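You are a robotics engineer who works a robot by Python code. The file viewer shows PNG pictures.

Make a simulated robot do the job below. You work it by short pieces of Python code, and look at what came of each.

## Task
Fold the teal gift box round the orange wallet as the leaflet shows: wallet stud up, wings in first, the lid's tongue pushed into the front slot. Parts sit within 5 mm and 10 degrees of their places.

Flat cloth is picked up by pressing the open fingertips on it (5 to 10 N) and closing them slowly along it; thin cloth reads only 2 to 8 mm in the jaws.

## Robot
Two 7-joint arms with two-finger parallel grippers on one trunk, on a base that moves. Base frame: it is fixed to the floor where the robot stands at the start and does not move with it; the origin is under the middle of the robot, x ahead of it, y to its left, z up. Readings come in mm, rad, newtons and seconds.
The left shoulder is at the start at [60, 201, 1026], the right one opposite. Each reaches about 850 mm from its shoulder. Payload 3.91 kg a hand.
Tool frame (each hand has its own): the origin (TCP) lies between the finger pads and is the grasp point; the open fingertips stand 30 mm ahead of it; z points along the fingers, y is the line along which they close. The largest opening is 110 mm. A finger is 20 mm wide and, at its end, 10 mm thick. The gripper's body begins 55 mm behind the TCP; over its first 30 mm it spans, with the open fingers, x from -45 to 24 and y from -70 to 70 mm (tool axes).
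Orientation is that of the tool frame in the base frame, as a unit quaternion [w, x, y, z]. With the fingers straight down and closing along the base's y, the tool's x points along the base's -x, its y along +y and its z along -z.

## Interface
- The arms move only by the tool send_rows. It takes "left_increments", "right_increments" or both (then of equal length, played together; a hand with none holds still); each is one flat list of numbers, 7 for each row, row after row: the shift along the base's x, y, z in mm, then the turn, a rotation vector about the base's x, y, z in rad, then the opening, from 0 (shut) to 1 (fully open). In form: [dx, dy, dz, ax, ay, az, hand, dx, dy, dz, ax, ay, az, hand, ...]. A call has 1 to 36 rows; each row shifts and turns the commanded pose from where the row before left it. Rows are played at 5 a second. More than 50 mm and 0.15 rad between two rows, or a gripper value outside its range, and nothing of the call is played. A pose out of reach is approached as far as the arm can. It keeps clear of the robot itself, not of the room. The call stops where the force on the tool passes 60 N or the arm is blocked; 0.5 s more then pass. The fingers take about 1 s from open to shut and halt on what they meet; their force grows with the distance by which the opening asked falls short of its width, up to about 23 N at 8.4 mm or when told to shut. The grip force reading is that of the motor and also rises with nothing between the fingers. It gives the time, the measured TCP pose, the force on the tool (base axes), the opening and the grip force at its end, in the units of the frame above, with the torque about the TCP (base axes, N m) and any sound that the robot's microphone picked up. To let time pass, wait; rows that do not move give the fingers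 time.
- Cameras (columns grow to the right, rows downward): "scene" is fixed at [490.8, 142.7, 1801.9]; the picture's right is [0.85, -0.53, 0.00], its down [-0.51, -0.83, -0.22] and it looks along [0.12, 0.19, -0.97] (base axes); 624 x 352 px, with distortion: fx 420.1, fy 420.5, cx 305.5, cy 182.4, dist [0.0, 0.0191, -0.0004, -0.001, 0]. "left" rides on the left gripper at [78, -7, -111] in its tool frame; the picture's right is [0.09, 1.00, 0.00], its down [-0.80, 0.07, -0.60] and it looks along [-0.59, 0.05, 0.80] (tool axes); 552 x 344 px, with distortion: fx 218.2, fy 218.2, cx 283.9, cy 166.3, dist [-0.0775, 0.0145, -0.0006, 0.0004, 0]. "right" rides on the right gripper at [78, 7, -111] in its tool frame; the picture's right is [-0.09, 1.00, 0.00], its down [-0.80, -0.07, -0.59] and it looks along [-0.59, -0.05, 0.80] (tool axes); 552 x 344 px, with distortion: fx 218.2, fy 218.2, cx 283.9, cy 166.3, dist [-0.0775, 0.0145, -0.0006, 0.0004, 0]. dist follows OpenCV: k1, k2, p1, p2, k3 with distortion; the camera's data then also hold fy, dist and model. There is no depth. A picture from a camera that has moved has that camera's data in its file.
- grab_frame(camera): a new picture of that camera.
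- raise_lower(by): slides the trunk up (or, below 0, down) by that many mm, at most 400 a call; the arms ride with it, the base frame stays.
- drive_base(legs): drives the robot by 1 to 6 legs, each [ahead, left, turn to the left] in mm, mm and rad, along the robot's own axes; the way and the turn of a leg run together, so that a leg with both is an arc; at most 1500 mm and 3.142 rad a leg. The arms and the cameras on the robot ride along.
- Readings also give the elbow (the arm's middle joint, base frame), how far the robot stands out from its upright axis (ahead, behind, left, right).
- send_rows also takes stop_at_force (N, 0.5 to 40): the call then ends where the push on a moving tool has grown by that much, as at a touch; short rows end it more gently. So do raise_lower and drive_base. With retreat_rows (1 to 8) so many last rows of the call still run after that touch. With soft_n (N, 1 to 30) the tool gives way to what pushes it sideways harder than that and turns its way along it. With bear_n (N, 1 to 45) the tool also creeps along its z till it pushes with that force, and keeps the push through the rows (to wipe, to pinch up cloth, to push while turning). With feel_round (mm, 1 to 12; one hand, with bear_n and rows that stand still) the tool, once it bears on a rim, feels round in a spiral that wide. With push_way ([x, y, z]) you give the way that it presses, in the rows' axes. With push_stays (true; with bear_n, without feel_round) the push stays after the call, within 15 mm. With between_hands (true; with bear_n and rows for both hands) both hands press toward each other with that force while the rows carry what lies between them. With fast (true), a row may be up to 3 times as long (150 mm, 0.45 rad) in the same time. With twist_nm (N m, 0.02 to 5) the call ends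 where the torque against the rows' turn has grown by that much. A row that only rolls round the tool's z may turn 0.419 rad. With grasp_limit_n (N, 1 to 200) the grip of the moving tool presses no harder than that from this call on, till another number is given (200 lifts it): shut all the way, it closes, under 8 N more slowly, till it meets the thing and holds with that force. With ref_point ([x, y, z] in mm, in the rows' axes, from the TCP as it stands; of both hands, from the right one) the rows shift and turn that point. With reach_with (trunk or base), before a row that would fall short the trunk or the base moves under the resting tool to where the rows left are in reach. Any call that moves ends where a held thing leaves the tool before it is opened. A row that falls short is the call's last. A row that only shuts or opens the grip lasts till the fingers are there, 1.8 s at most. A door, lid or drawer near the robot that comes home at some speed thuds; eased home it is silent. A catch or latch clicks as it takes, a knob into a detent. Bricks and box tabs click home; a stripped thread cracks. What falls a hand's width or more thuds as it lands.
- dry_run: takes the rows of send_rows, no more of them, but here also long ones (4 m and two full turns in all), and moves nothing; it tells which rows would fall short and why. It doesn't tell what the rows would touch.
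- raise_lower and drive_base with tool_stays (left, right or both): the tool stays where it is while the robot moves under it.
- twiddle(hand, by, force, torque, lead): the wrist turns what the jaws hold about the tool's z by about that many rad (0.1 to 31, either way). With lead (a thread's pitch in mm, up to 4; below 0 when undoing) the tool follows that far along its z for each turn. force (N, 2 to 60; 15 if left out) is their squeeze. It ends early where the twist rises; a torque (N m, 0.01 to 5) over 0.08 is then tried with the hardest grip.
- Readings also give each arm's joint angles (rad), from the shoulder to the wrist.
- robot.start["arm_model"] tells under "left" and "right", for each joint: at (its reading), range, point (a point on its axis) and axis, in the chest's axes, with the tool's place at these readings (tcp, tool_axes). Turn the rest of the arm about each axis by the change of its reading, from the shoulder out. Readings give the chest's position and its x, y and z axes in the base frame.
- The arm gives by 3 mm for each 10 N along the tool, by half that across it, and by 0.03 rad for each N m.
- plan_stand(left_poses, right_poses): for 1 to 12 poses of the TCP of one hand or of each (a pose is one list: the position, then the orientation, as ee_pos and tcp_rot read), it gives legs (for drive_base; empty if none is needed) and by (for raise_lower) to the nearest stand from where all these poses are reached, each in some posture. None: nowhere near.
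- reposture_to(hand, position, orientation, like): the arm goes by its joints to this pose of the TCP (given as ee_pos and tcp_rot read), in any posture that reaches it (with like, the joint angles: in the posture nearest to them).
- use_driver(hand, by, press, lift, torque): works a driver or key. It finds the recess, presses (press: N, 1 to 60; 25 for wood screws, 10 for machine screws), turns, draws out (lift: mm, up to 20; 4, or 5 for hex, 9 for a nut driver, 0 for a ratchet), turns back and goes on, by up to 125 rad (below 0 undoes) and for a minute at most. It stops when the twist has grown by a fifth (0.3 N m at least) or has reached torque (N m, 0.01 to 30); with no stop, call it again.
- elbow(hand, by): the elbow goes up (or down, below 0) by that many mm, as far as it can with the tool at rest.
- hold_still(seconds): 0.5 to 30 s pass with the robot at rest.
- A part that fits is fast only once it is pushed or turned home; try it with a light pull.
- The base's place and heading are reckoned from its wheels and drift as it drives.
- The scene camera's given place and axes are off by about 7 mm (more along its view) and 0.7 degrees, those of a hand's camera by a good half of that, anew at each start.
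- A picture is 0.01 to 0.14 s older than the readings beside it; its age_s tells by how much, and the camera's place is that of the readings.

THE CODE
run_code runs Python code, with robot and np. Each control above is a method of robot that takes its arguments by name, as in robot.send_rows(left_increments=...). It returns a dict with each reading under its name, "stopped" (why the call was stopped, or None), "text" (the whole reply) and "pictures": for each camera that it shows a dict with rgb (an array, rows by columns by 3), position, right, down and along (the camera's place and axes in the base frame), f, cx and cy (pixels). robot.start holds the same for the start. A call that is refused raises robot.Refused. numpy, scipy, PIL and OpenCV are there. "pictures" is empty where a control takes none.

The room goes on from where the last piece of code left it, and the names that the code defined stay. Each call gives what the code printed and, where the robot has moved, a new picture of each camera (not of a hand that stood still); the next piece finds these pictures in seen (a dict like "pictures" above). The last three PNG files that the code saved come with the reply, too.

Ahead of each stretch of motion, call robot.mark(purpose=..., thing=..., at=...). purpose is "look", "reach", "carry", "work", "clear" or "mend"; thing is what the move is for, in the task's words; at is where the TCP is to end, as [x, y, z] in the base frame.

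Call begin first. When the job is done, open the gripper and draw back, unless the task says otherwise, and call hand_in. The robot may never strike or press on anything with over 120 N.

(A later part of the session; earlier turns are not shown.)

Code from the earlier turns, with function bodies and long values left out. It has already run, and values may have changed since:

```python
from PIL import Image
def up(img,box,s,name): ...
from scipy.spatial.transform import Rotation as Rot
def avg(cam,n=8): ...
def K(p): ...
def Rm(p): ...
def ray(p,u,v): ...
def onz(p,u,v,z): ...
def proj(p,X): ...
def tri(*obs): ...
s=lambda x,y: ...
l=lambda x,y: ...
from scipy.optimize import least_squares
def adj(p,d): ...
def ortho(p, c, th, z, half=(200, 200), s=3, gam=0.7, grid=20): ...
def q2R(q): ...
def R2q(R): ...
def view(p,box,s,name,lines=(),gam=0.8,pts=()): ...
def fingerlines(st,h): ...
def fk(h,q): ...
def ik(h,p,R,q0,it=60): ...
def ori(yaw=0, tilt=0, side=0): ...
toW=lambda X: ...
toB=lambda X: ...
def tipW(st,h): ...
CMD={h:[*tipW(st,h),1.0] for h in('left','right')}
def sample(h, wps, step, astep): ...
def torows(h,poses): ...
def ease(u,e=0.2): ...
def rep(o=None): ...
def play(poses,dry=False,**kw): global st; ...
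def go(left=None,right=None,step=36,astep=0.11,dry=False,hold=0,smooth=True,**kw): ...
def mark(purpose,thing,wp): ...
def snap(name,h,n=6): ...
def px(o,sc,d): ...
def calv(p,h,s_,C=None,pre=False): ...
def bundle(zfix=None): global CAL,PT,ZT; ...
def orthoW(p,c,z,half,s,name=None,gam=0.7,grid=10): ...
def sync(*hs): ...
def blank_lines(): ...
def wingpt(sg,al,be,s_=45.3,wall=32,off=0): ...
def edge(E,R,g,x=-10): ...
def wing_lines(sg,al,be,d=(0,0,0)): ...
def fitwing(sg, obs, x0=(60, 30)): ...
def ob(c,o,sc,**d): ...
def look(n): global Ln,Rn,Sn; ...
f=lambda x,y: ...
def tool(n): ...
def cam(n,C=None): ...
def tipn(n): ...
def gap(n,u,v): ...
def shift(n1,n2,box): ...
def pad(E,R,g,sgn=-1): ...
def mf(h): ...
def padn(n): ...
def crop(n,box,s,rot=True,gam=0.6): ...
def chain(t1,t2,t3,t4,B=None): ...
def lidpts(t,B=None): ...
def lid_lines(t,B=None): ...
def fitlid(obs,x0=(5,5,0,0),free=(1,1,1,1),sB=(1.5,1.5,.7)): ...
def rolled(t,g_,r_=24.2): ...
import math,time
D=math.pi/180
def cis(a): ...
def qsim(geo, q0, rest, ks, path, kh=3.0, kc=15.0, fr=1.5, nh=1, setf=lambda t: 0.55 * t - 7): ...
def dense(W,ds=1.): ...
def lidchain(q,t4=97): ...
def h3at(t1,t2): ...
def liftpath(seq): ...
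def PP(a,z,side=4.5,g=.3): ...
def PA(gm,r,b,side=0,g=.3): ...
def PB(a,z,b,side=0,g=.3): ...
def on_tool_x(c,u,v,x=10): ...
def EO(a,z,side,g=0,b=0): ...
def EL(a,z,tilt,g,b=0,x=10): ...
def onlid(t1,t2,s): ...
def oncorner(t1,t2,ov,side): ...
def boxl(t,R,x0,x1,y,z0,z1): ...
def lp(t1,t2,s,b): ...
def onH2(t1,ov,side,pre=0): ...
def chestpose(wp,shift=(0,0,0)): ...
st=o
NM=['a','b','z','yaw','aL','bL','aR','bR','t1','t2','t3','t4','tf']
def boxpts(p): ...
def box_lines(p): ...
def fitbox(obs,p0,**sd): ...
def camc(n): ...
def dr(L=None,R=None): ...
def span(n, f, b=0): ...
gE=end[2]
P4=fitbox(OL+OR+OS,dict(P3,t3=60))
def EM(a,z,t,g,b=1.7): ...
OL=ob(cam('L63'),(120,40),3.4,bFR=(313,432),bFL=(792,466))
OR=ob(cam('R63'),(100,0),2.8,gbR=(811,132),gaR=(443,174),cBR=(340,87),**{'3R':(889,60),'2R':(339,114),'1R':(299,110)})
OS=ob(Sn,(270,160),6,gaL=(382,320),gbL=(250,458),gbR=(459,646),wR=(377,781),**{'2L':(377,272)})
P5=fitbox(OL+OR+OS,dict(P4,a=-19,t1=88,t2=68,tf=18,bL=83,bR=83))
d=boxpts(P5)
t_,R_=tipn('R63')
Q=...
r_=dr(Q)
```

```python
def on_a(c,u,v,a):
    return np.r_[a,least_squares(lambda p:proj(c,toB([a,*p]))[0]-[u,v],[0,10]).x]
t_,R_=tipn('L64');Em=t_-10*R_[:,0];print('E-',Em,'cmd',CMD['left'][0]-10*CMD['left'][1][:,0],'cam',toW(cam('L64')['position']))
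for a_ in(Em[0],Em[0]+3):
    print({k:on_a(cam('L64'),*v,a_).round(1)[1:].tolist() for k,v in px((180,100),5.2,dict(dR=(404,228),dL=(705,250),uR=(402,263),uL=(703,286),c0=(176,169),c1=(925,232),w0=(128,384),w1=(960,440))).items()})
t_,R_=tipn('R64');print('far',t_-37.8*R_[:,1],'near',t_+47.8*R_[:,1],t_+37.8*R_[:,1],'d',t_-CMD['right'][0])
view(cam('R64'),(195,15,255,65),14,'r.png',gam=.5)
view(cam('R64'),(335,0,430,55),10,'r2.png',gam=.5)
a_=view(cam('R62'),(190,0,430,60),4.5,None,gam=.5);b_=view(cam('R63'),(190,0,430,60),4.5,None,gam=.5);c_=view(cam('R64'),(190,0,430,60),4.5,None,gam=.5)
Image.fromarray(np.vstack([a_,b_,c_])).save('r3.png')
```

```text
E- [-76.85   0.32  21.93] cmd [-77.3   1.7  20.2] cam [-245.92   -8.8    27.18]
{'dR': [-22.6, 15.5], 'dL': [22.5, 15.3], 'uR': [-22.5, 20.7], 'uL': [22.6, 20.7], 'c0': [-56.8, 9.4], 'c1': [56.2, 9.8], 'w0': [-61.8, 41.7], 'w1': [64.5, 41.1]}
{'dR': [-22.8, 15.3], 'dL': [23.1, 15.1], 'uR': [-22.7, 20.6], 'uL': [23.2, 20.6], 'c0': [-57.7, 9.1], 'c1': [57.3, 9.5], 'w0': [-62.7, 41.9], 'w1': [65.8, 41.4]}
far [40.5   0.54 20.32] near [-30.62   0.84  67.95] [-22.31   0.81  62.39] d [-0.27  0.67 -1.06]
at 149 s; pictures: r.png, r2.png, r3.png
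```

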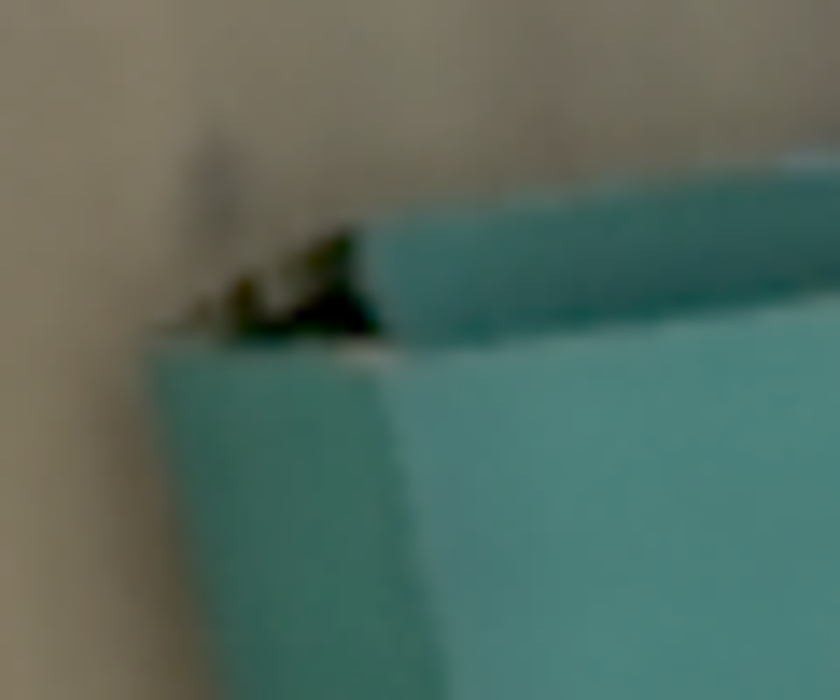

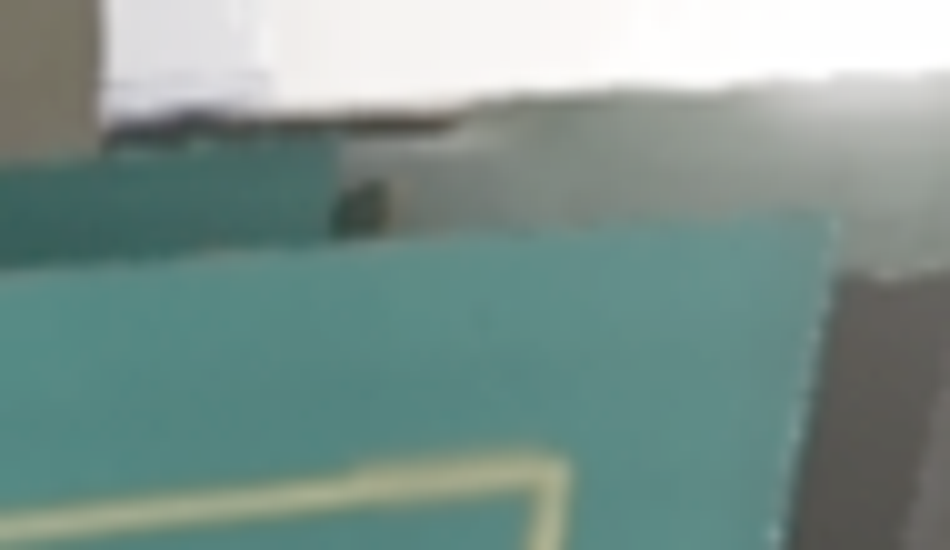

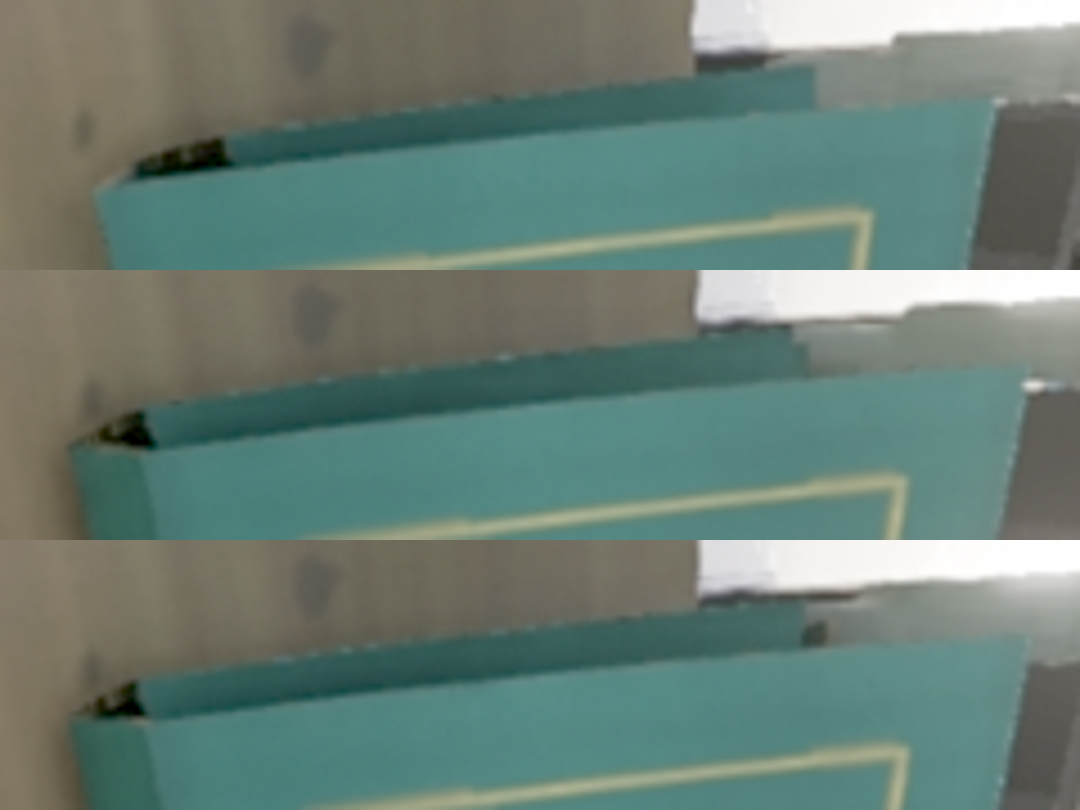

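```python
def RF(lean,f=(40.5,18),g=None,b=0):return pad((f[0],b,f[1]),ori(90,0,lean),gE if g is None else g)
QL=[EM(-77.8,19.5,55,.95),EM(-78,18.3,55,.9),EM(-78,17.5,55,.86),EM(-77.6,17.5,55,.86),EM(-76.5,17.5,55,.86),EM(-75.2,17.5,55,.86),EM(-74.4,17.5,55,.86)]
QR=[RF(34.7,(40.5,20)),RF(34.5,(40.5,19)),RF(34,(40.5,18)),RF(32.8),RF(31.3),RF(29.8),RF(28.8)]
r_=dr(QL,QR);print(r_)
if 'every row' in r_:
    mark('work','close the lid',QR[-1])
    o=play({'left':QL+[QL[-1]]*2,'right':QR+[QR[-1]]*2})
    look(65)
    view(cam('L65'),(180,100,390,220),5.2,'l.png',gam=.5)
    view(cam('R65'),(180,0,440,190),4.2,'r.png',gam=.55)
    view(Sn,(270,160,430,310),6,'s.png');print(mf('left'),mf('right'))
```

```text
every row is in reach
t 150.8 stopped: None | trunk 1026.1
  left tip [-80.24   1.5    9.57] d [-0.11 -0.2   0.27] dR [-0.07  0.28 -0.1 ] F [-4.18  1.03 -0.6 ] M [0.02 0.02 0.17] w 95.2 0.5
  right tip [ 7.65  0.63 36.11] d [ 0.27  0.63 -0.1 ] dR [-0.31 -0.82 -0.25] F [ 3.93 -2.21 -0.4 ] M [-0.02 -0.13 -0.02] w 76.5 1.4
  > left_mean force: [-4.21, -0.04, -0.51]
  > right_mean force: [4.38, -0.17, -0.57]
  > left joints allow a turn about the tool's z of: [1.396, -4.538]
  > right joints allow a turn about the tool's z of: [3.84, -2.094]
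[-4.05  1.16 -0.51] [ 4.15 -1.41 -0.57]
at 151 s; pictures: scene, right, left, l.png, r.png, s.png
```

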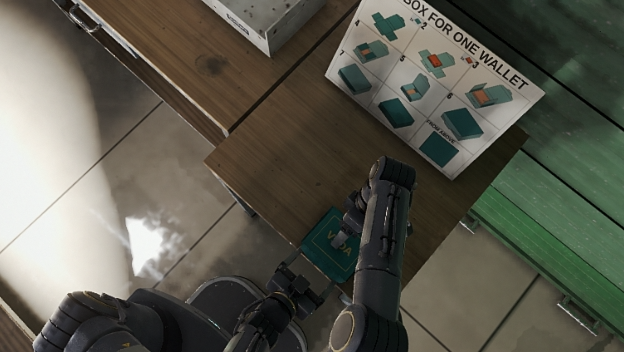

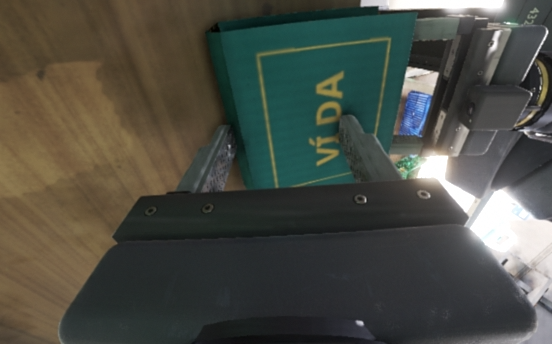

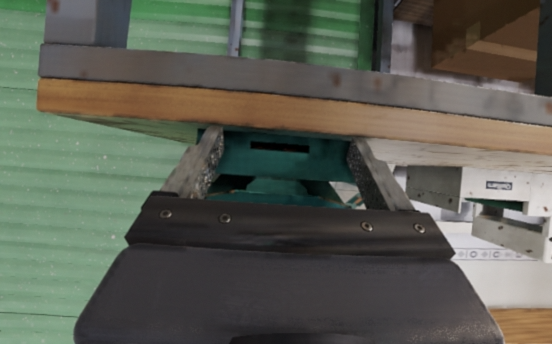

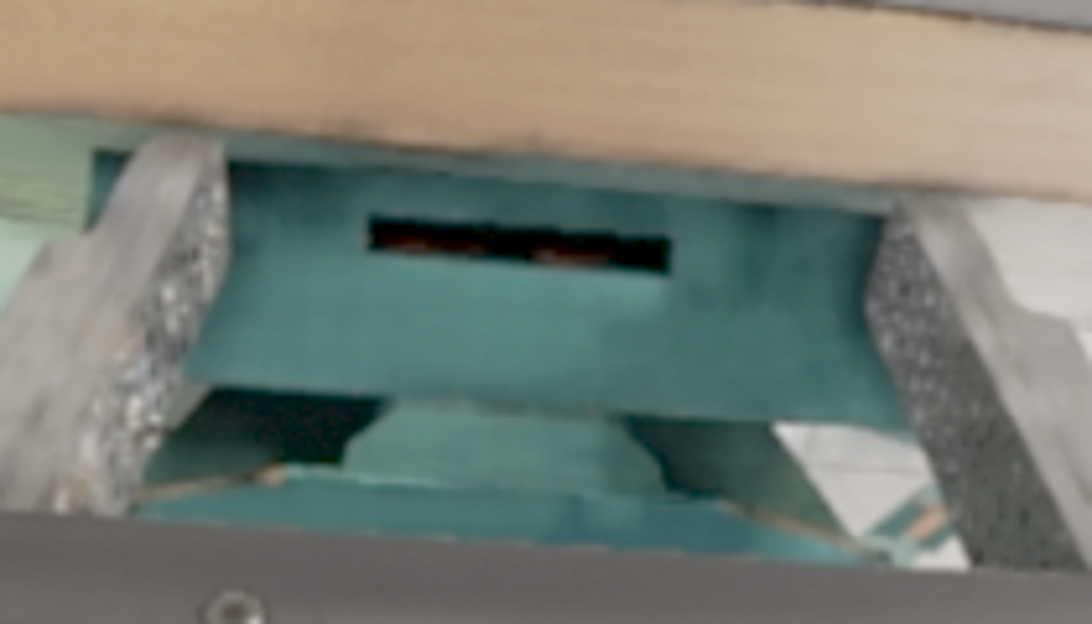

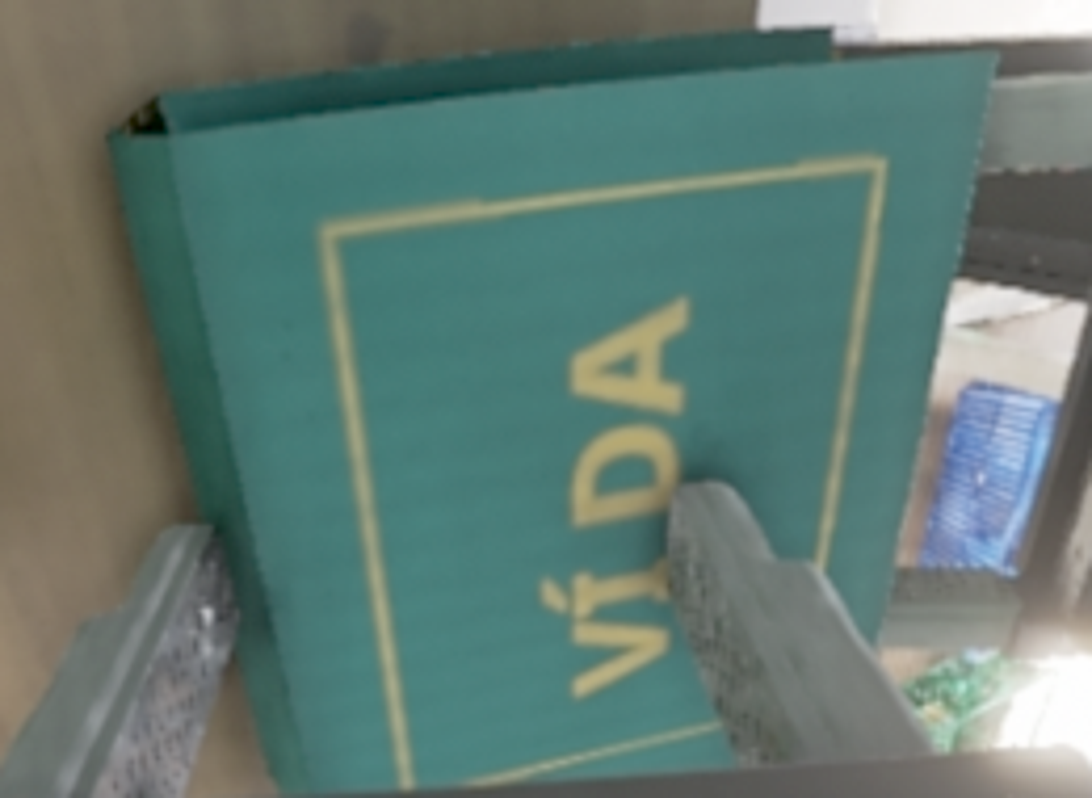

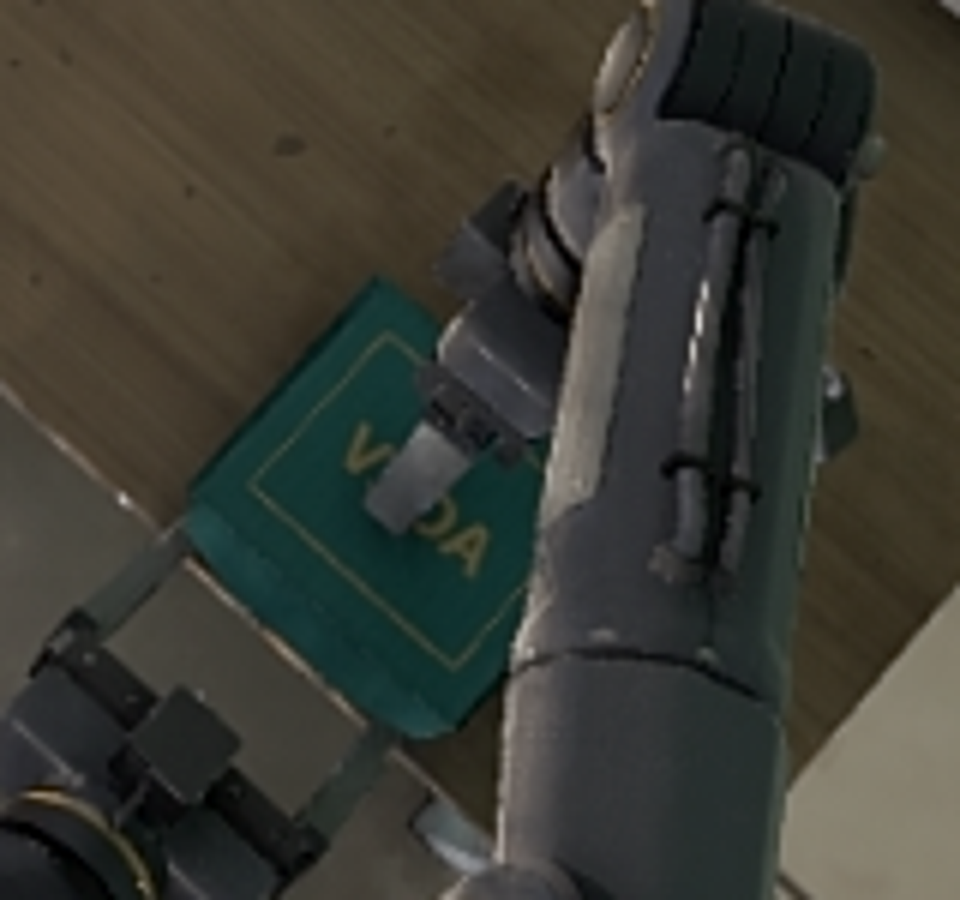

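```python
if 'pitch' not in NM:
    NM.append('pitch');boxpts0=boxpts
def boxpts(p):
    d=boxpts0(dict(p,a=0,b=0,z=0,yaw=0));Ry=Rot.from_euler('y',p.get('pitch',0),degrees=True).as_matrix();Rz=Rot.from_euler('z',p['yaw'],degrees=True).as_matrix();c=np.array([57.5,0,0])
    f0=np.array([-57.5,0,1.4]);fu=np.array([-math.cos(p['tf']*D),0,math.sin(p['tf']*D)]);fn=np.array([-fu[2],0,fu[0]])
    for S,sg in(('L',1),('R',-1)):
        d['u'+S]=f0+11.4*fu+.7*fn+[0,23*sg,0];d['d'+S]=f0+5.9*fu+.7*fn+[0,23*sg,0]
    return{k:Rz@(Ry@(v-c)+c)+[p['a'],p['b'],p['z']] for k,v in d.items()}
def fitbox(obs,p0,**sd):
    S=dict(zip(NM,[8,8,1,3]+[30]*9+[3]));S.update(sd);x0=np.array([p0.get(k,0) for k in NM],float);sv=np.array([S[k] for k in NM])
    def f(x):
        d=boxpts(dict(zip(NM,x)));return np.r_[np.concatenate([proj(c,toB(d[k]))[0]-[u,v] for c,k,u,v in obs])/.6,(x-x0)/sv]
    r_=least_squares(f,x0);e=np.sqrt(np.diag(np.linalg.inv(r_.jac.T@r_.jac)))
    print(' '.join('%s %.1f(%.1f)'%t for t in zip(NM,r_.x,e)),'| res',{o_[1]:round(float(np.hypot(*r_.fun[2*i:2*i+2])*.6),1) for i,o_ in enumerate(obs)});return dict(zip(NM,r_.x))
OL=ob(cam('L65'),(180,100),5.2,dR=(369,215),dL=(671,238),uR=(367,250),uL=(670,274),tR=(392,399),tL=(620,416),fR=(285,464),fL=(722,499),**{'0R':(94,149),'4R':(343,468),'4L':(666,493)})
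OR=ob(cam('R65'),(180,0),4.2,gbR=(880,162),gaR=(328,231),cBR=(160,94),cFR=(831,29),**{'3R':(999,53),'2R':(167,135),'1R':(107,136)})
OS=ob(Sn,(270,160),6,gaL=(387,331),gbL=(250,482),gbR=(451,668),**{'2L':(378,277)})
P0=dict(P5,z=0,a=-17,t1=90,t2=75,tf=90,pitch=1,t3=60.5,t4=96)
P6=fitbox(OL,P0,t3=2,t4=3);P6=fitbox(OR,P0);P6=fitbox(OL+OR+OS,P0,t3=2,t4=3)
d=boxpts(P6)
for k in('1','2','3','4','t','w','u','d','0'):print(k,(d[k+'L']+d[k+'R'])/2)
t_,R_=tipn('L65');print('E-',t_-10*R_[:,0])
view(cam('L65'),(180,100,390,220),5.2,'l.png',gam=.5,lines=box_lines(P6))
view(cam('L65'),(235,160,325,205),12,'l2.png',gam=.5)
```

```text
a -17.1(1.5) b -4.7(0.8) z -0.1(1.0) yaw 0.2(0.7) aL 88.1(30.0) bL 83.0(30.0) aR 83.1(30.0) bR 83.0(30.0) t1 95.4(3.3) t2 72.2(3.5) t3 59.6(1.8) t4 93.7(2.1) tf 104.5(10.8) pitch 1.0(0.5) | res {'dR': 0.6, 'dL': 0.4, 'uR': 0.4, 'uL': 0.3, 'tR': 0.6, 'tL': 0.3, 'fR': 0.3, 'fL': 0.7, '0R': 0.7, '4R': 0.4, '4L': 0.2}
a -16.6(0.4) b -5.0(0.1) z 0.6(0.8) yaw -0.3(0.1) aL 88.1(30.0) bL 83.0(30.0) aR 83.5(0.5) bR 83.0(30.0) t1 91.8(0.7) t2 74.5(0.6) t3 60.5(30.0) t4 96.0(30.0) tf 90.0(30.0) pitch 0.4(0.4) | res {'gbR': 0.6, 'gaR': 0.3, 'cBR': 0.5, 'cFR': 0.6, '3R': 0.2, '2R': 0.3, '1R': 0.9}
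a -16.8(0.4) b -5.0(0.1) z 0.6(0.7) yaw -0.2(0.1) aL 88.1(30.0) bL 83.0(30.0) aR 83.5(0.4) bR 83.0(30.0) t1 92.7(0.6) t2 74.4(0.6) t3 61.5(1.2) t4 91.4(1.8) tf 103.1(9.0) pitch 0.6(0.4) | res {'dR': 0.6, 'dL': 0.5, 'uR': 0.4, 'uL': 0.3, 'tR': 1.0, 'tL': 0.3, 'fR': 0.9, 'fL': 0.8, '0R': 0.6, '4R': 0.6, '4L': 0.3, 'gbR': 0.7, 'gaR': 0.4, 'cBR': 0.9, 'cFR': 0.9, '3R': 1.2, '2R': 1.0, '1R': 0.7, 'gaL': 0.4, 'gbL': 0.4, '2L': 1.9}
1 [40.7  -5.23  2.02]
2 [39.49 -5.23 36.  ]
3 [-75.25  -4.84  63.57]
4 [-91.92  -4.78  45.07]
t [-81.61  -4.82  36.21]
w [-66.58  -4.87  34.8 ]
u [-72.26  -4.85  14.47]
d [-73.57  -4.84   9.13]
0 [-74.29  -4.84   3.23]
E- [-74.29   0.75  17.39]
at 151 s; pictures: l.png, l2.png
```

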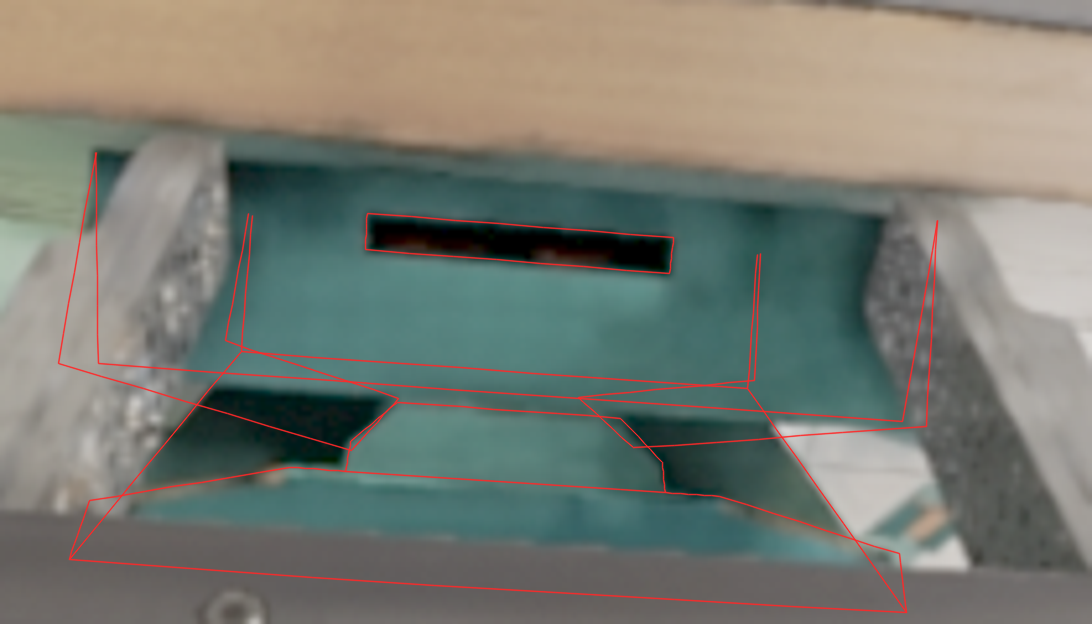

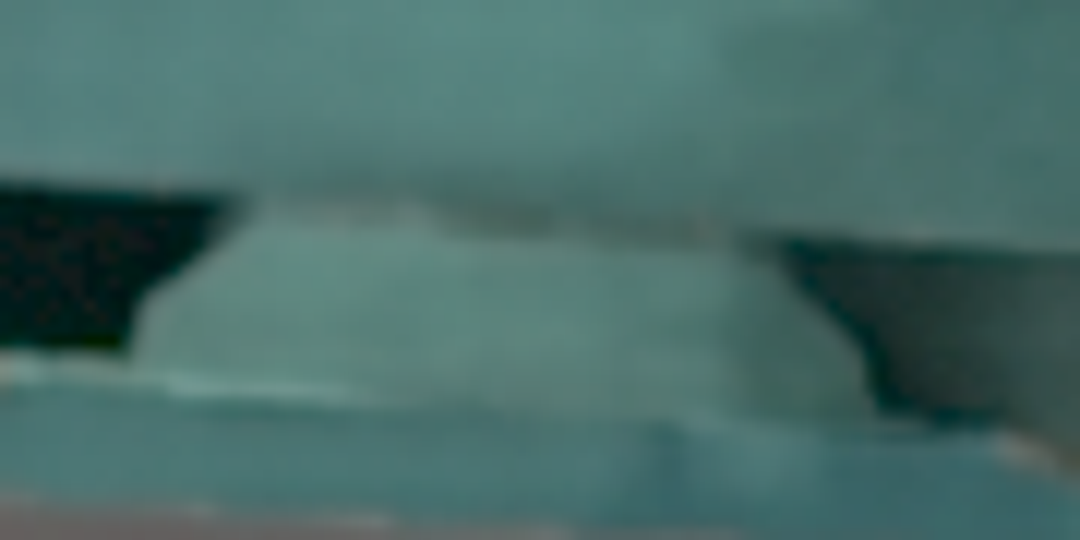

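```python
bL=-4.0
QL=[EM(-74.9,17.5,55,.93,1.2),EM(-75.2,17.5,55,.98,-.8),EM(-75.2,17.5,55,1,-2.8)]+[EM(-75.2,17.5,55,1,bL)]*6
QR=[RF(l_) for l_ in(28.5,27.7,26.4,24.8,23,21.3,19.9,18.9,18.3)]
r_=dr(QL,QR);print(r_)
if 'every row' in r_:
    mark('work','close the lid',QR[-1])
    o=play({'left':QL+[QL[-1]]*2,'right':QR+[QR[-1]]*2})
    look(66)
    view(cam('L66'),(180,100,390,220),5.2,'l.png',gam=.5)
    view(cam('R66'),(180,0,440,190),4.2,'r.png',gam=.55)
    view(cam('L66'),(240,125,335,185),11,'l2.png',gam=.5);print(mf('left'),mf('right'))
```

```text
every row is in reach
t 153.1 stopped: None | trunk 1026.2
  left tip [-79.79  -3.97   9.92] d [1.15 0.03 0.61] dR [-0.06 -0.3   0.48] F [-3.97  3.16  1.  ] M [ 0.07 -0.    0.29] w 109.9 0.2
  right tip [ 5.62  0.81 30.01] d [0.99 0.81 0.14] dR [-0.27 -0.68 -0.17] F [ 2.84 -1.68 -0.6 ] M [-0.07 -0.1  -0.02] w 76.6 1.6
  > left_mean force: [-4.24, 1.23, 0.68]
  > right_mean force: [3.57, -1.36, -0.61]
  > left joints allow a turn about the tool's z of: [1.396, -4.538]
  > right joints allow a turn about the tool's z of: [2.443, -2.094]
[-3.72  2.38  0.68] [ 3.04 -2.32 -0.61]
at 153 s; pictures: scene, right, left, l.png, r.png, l2.png
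```

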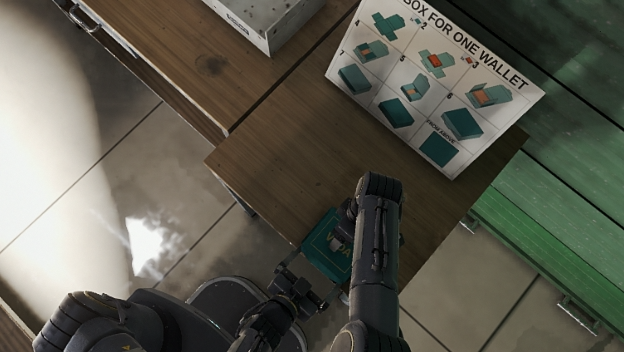

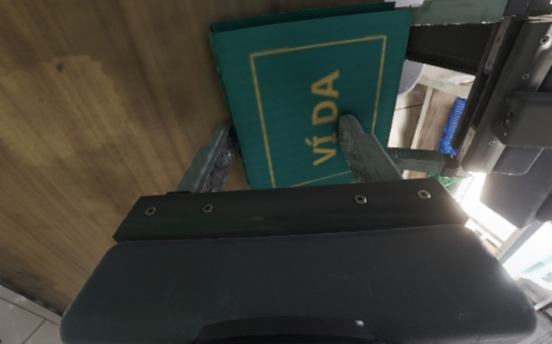

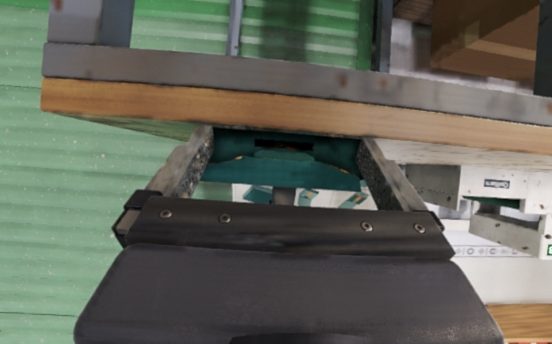

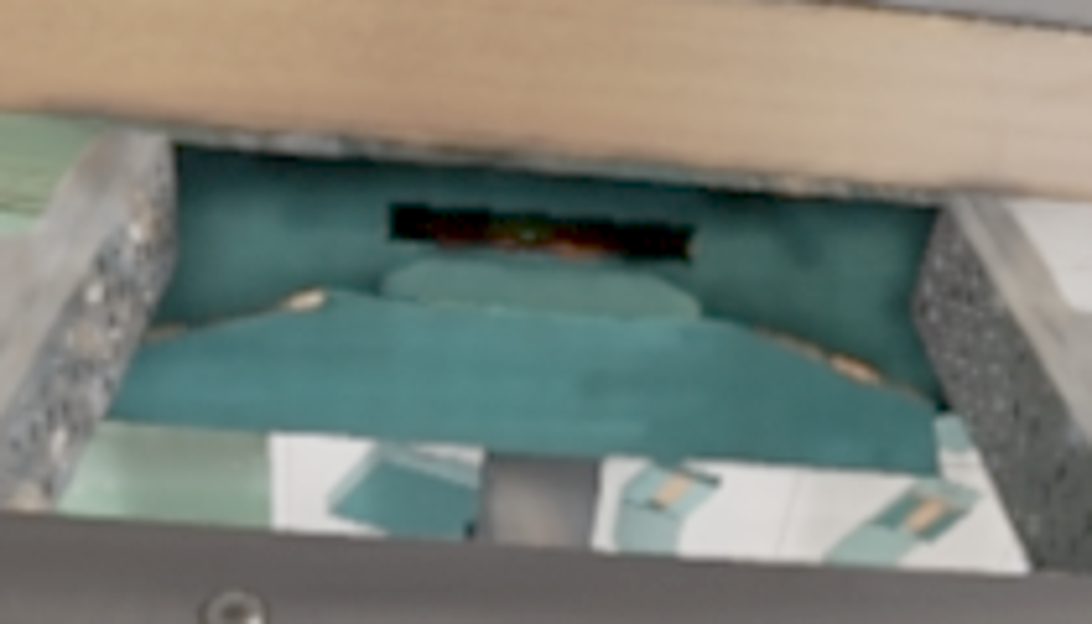

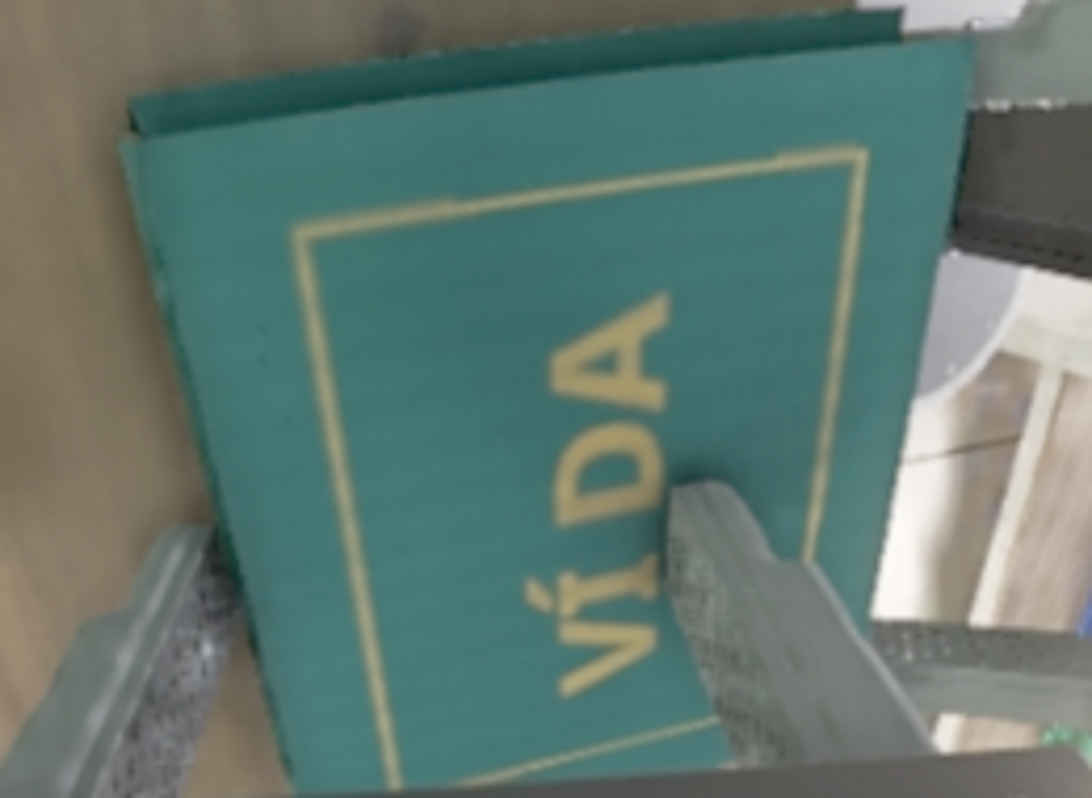

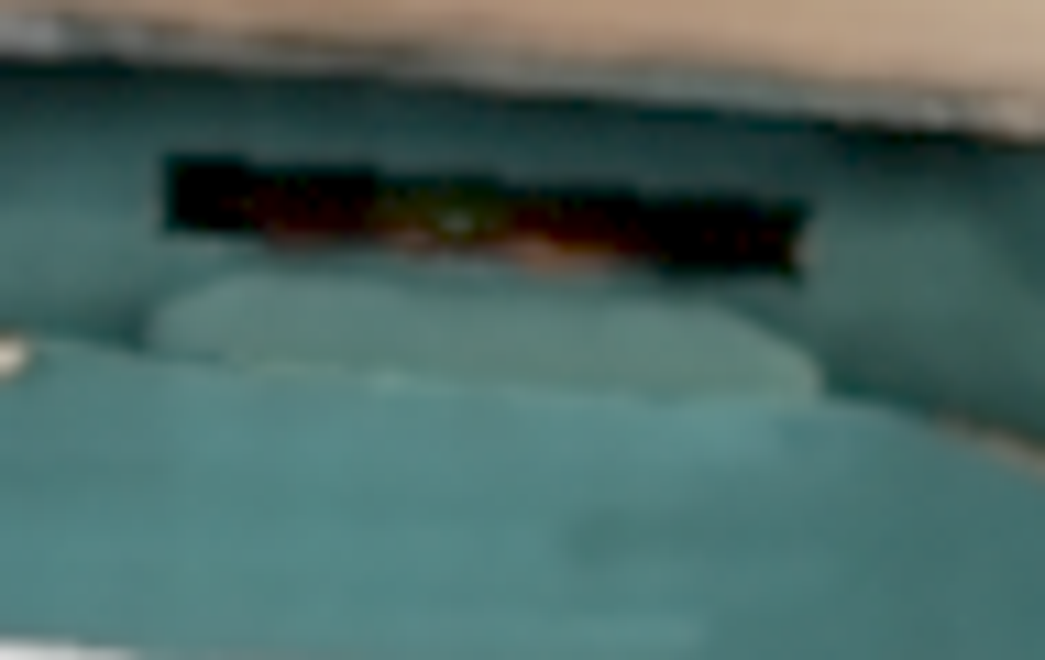

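```python
OL=ob(cam('L66'),(240,125),11,dR=(165,152),dL=(810,203),uR=(162,230),uL=(803,283),tR=(240,268),tL=(720,308),**{'4R':(147,348),'4L':(825,400)})+ob(cam('L66'),(180,100),5.2,fR=(327,288),fL=(752,326),**{'3L':(937,476)})
OR=ob(cam('R66'),(180,0),4.2,gbR=(862,153),gaR=(300,233),cBR=(130,97),cFR=(903,9),**{'3R':(977,41),'2R':(124,141)})
P0=dict(P6,t1=91,t2=85,tf=90,pitch=0,t3=61,t4=94)
fitbox(OL,P0,t3=2,t4=3,tf=2);fitbox(OR,P0);P7=fitbox(OL+OR,P0,t3=2,t4=3,tf=2)
d=boxpts(P7)
for k in('1','2','3','s','4','t','w','u','d','0'):print(k,(d[k+'L']+d[k+'R'])/2)
t_,R_=tipn('L66');print('E-',t_-10*R_[:,0],t_+10*R_[:,0])
t_,R_=tipn('R66');print('far',t_-38.2*R_[:,1],'near',t_+38.2*R_[:,1])
view(cam('L66'),(180,100,390,220),5.2,'l.png',gam=.5,lines=box_lines(P7))
```

```text
a -15.9(1.7) b -7.0(1.0) z 0.6(1.0) yaw -0.3(0.9) aL 88.1(30.0) bL 83.0(30.0) aR 83.5(30.0) bR 83.0(30.0) t1 92.5(3.0) t2 84.2(3.1) t3 60.9(1.4) t4 95.8(1.7) tf 90.0(2.0) pitch 0.0(0.5) | res {'dR': 0.3, 'dL': 0.2, 'uR': 0.5, 'uL': 0.2, 'tR': 1.0, 'tL': 0.7, '4R': 0.4, '4L': 0.4, 'fR': 0.6, 'fL': 0.6, '3L': 0.5}
a -15.3(0.4) b -5.7(0.2) z 1.5(0.9) yaw 0.6(0.1) aL 88.1(30.0) bL 83.0(30.0) aR 83.4(0.5) bR 83.0(30.0) t1 90.3(0.6) t2 85.5(0.5) t3 61.0(30.0) t4 94.0(30.0) tf 90.0(30.0) pitch -1.3(0.5) | res {'gbR': 0.7, 'gaR': 1.3, 'cBR': 0.1, 'cFR': 0.2, '3R': 0.6, '2R': 1.4}
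a -15.3(0.4) b -5.8(0.1) z 1.6(0.9) yaw 0.6(0.1) aL 88.1(30.0) bL 83.0(30.0) aR 83.7(0.4) bR 83.0(30.0) t1 91.0(0.5) t2 85.5(0.5) t3 60.2(1.3) t4 95.7(1.6) tf 90.4(2.0) pitch -0.6(0.5) | res {'dR': 0.2, 'dL': 0.2, 'uR': 0.3, 'uL': 0.5, 'tR': 1.2, 'tL': 0.6, '4R': 0.4, '4L': 0.7, 'fR': 0.7, 'fL': 0.5, '3L': 0.6, 'gbR': 0.5, 'gaR': 1.3, 'cBR': 0.9, 'cFR': 1.2, '3R': 0.8, '2R': 1.4}
1 [42.15 -5.21  3.03]
2 [41.2  -5.22 37.02]
3 [-76.64  -6.48  42.9 ]
s [-84.48  -6.57  30.69]
4 [-90.09  -6.63  21.94]
t [-77.97  -6.5   15.77]
w [-72.93  -6.44  34.31]
u [-73.57  -6.45  13.2 ]
d [-73.55  -6.45   7.7 ]
0 [-72.83  -6.44   1.81]
E- [-75.06  -4.16  18.08] [-86.45  -4.29   1.64]
far [42.13  0.66 17.52] near [-30.69   0.96  40.63]
at 153 s; pictures: l.png
```

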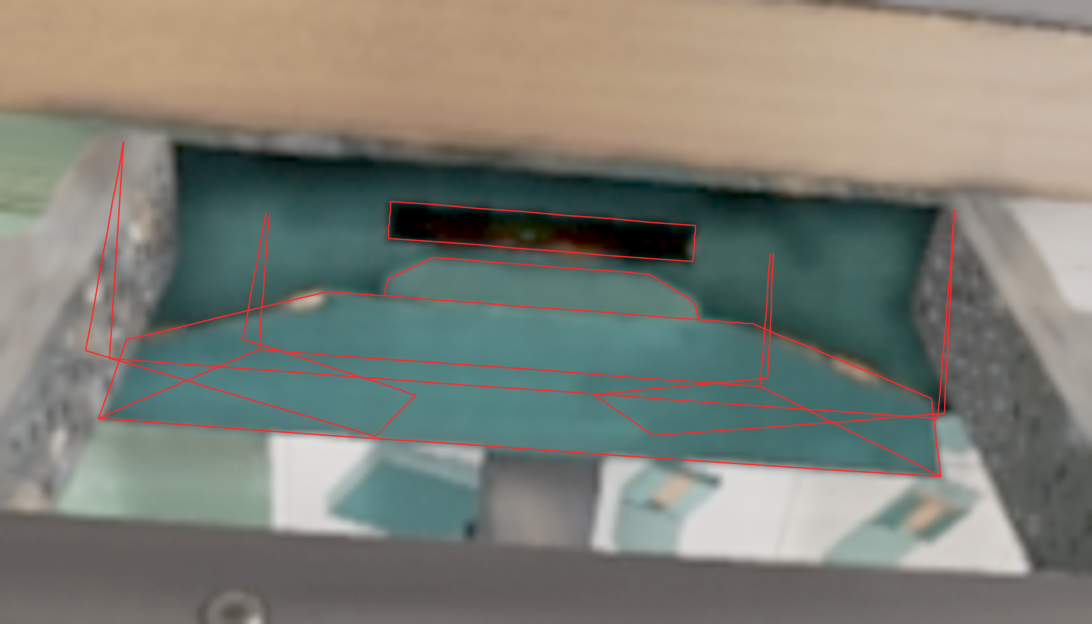

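```python
bL=-6
QL=[EM(-75.8,17.5,55,1,-4),EM(-76.6,17.5,55,1,-4),EM(-77.6,17.5,55,1,-4),EM(-78.8,17.5,55,1,-4),EM(-81,17.6,55,1,-4.3),EM(-86,17.8,55,1,-5),EM(-92.5,18,55,.9,-5.5),EM(-96.5,18.5,55,.7,bL),EM(-97,19,55,.5,bL),EM(-96.5,19.3,55,.44,bL),EM(-96,19.5,55,.44,bL)]
QR=[RF(l_) for l_ in(17.7,16.7,15.8,15.3)];QR+=[QR[-1]]*(len(QL)-len(QR))
r_=dr(QL,QR);print(r_)
if 'every row' in r_:
    mark('reach',"the lid's front flap",QL[-1])
    o=play({'left':QL,'right':QR})
    look(67)
    view(cam('L67'),(180,100,390,220),5.2,'l.png',gam=.5)
    view(cam('R67'),(180,0,440,190),4.2,'r.png',gam=.55)
    view(cam('L67'),(240,125,335,185),11,'l2.png',gam=.5)
```

```text
every row is in reach
t 156.4 stopped: None | trunk 1026.3
  left tip [-100.74   -5.61   12.39] d [0.99 0.39 1.08] dR [-0.01  0.01 -0.04] F [ 0.11 -0.34  1.  ] M [-0.02  0.01  0.01] w 48.1 0.0
  right tip [ 3.35  1.57 29.01] d [-0.7   1.57  1.04] dR [-0.23 -0.41 -0.07] F [0.53 0.37 1.2 ] M [-0.02  0.04  0.01] w 75.5 0.3
  > left joints allow a turn about the tool's z of: [1.047, -4.189]
  > right joints allow a turn about the tool's z of: [2.618, -2.269]
at 156 s; pictures: scene, right, left, l.png, r.png, l2.png
```

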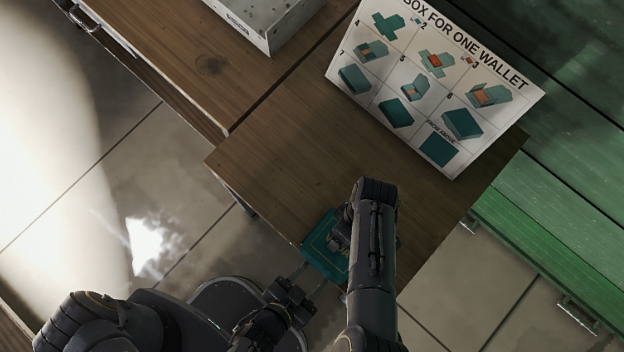

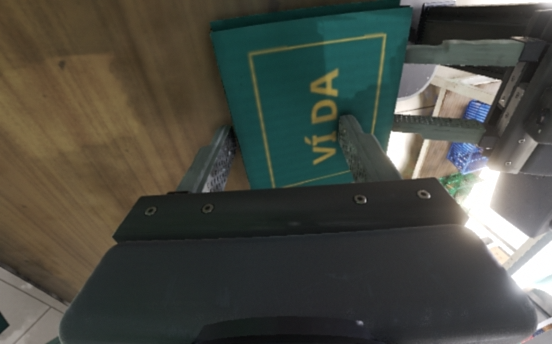

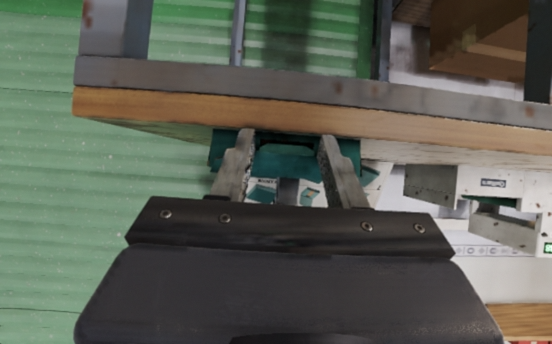

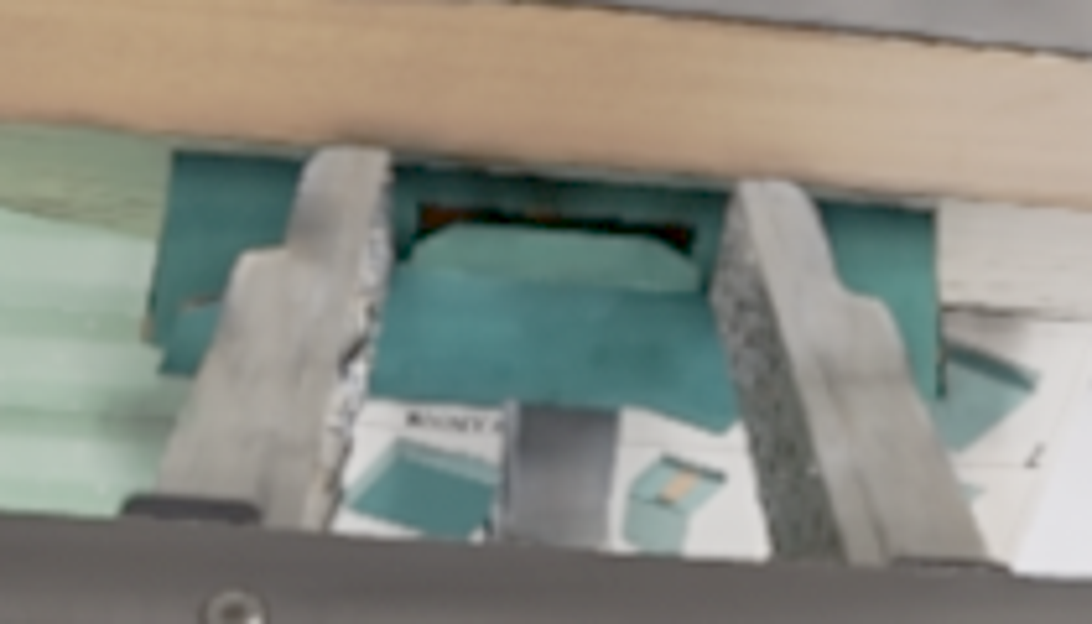

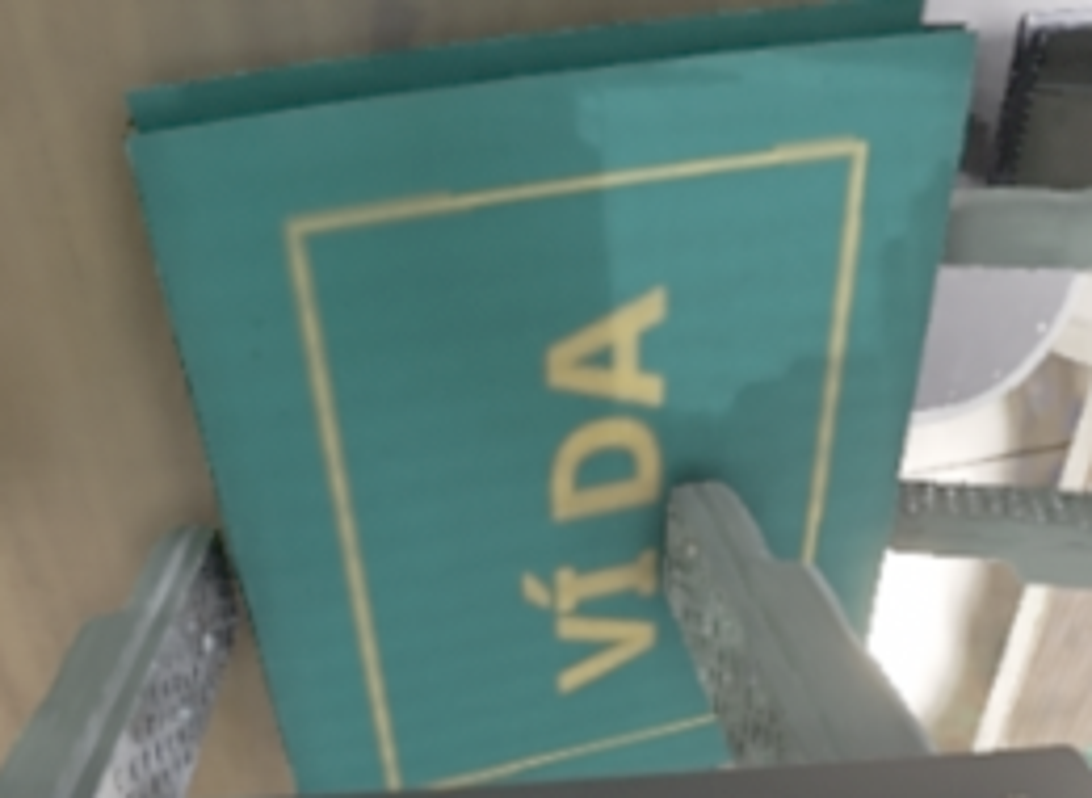

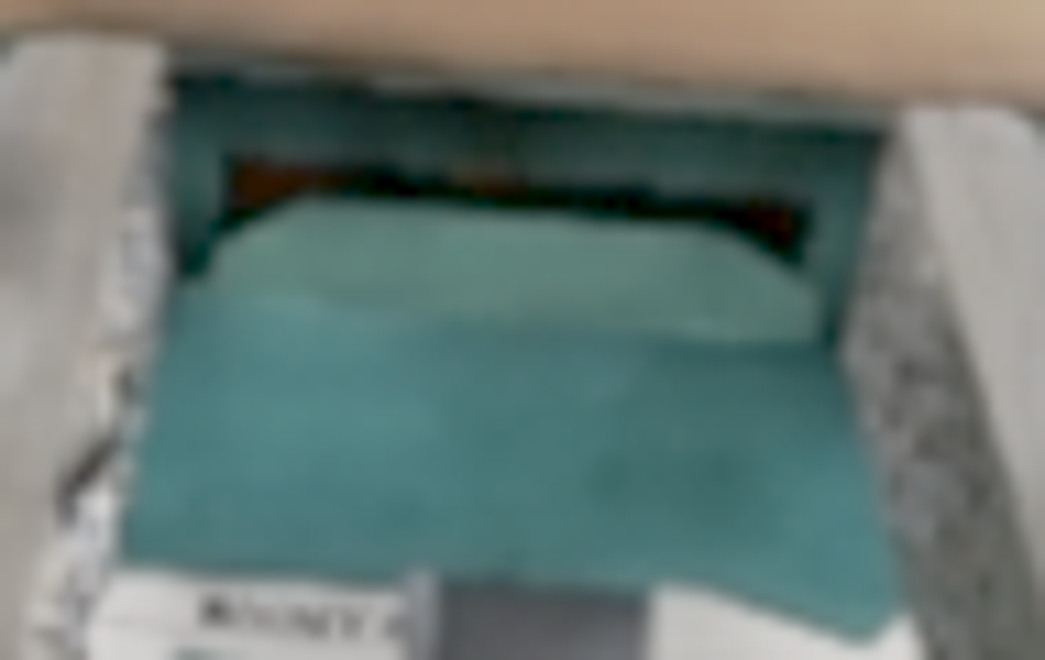

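```python
OL=ob(cam('L67'),(240,125),11,dR=(228,157),dL=(810,203),tR=(305,192),tL=(722,228),**{'4R':(195,295),'4L':(825,342)})+ob(cam('L67'),(180,100),5.2,cFR=(143,343),**{'3R':(160,373),'0R':(174,151),'0L':(935,209)})
OR=ob(cam('R67'),(180,0),4.2,gbR=(860,147),gaR=(293,226),cBR=(128,93),**{'3R':(977,31),'2R':(127,135)})
P0=dict(P7,t1=89,t2=90,tf=83,pitch=0,t3=58,t4=95.5,z=.5)
P8=fitbox(OL+OR,P0,t3=4,t4=1,tf=4,pitch=.5)
d=boxpts(P8)
for k in('1','2','3','s','4','t','w','u','d','0'):print(k,(d[k+'L']+d[k+'R'])/2)
t_,R_=tipn('L67');print('E-',t_-10*R_[:,0],t_+10*R_[:,0])
t_,R_=tipn('R67');print('far',t_-37.8*R_[:,1],'near',t_+37.8*R_[:,1])
view(cam('L67'),(180,100,390,220),5.2,'l.png',gam=.5,lines=box_lines(P8))
```

```text
a -18.8(0.4) b -5.3(0.1) z 0.6(0.7) yaw 0.8(0.1) aL 88.1(30.0) bL 83.0(30.0) aR 83.7(0.5) bR 83.0(30.0) t1 90.9(0.6) t2 88.1(0.6) t3 51.2(1.6) t4 94.8(0.9) tf 83.5(3.8) pitch 0.1(0.3) | res {'dR': 0.8, 'dL': 0.2, 'tR': 0.7, 'tL': 0.7, '4R': 1.4, '4L': 0.6, 'cFR': 0.7, '3R': 0.2, '0R': 0.1, '0L': 0.7, 'gbR': 0.6, 'gaR': 0.5, 'cBR': 0.3, '2R': 0.6}
1 [38.66 -4.53  2.01]
2 [38.23 -4.54 36.01]
3 [-79.73  -6.19  38.43]
s [-89.06  -6.32  27.33]
4 [-95.74  -6.41  19.36]
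t [-84.63  -6.25  11.52]
w [-79.93  -6.19  34.6 ]
u [-78.29  -6.17  13.55]
d [-77.68  -6.16   8.08]
0 [-76.33  -6.14   2.3 ]
E- [-95.26  -6.59  19.87] [-106.74   -6.58    3.5 ]
far [39.89  1.82 19.34] near [-33.18   2.04  38.72]
at 156 s; pictures: l.png
```

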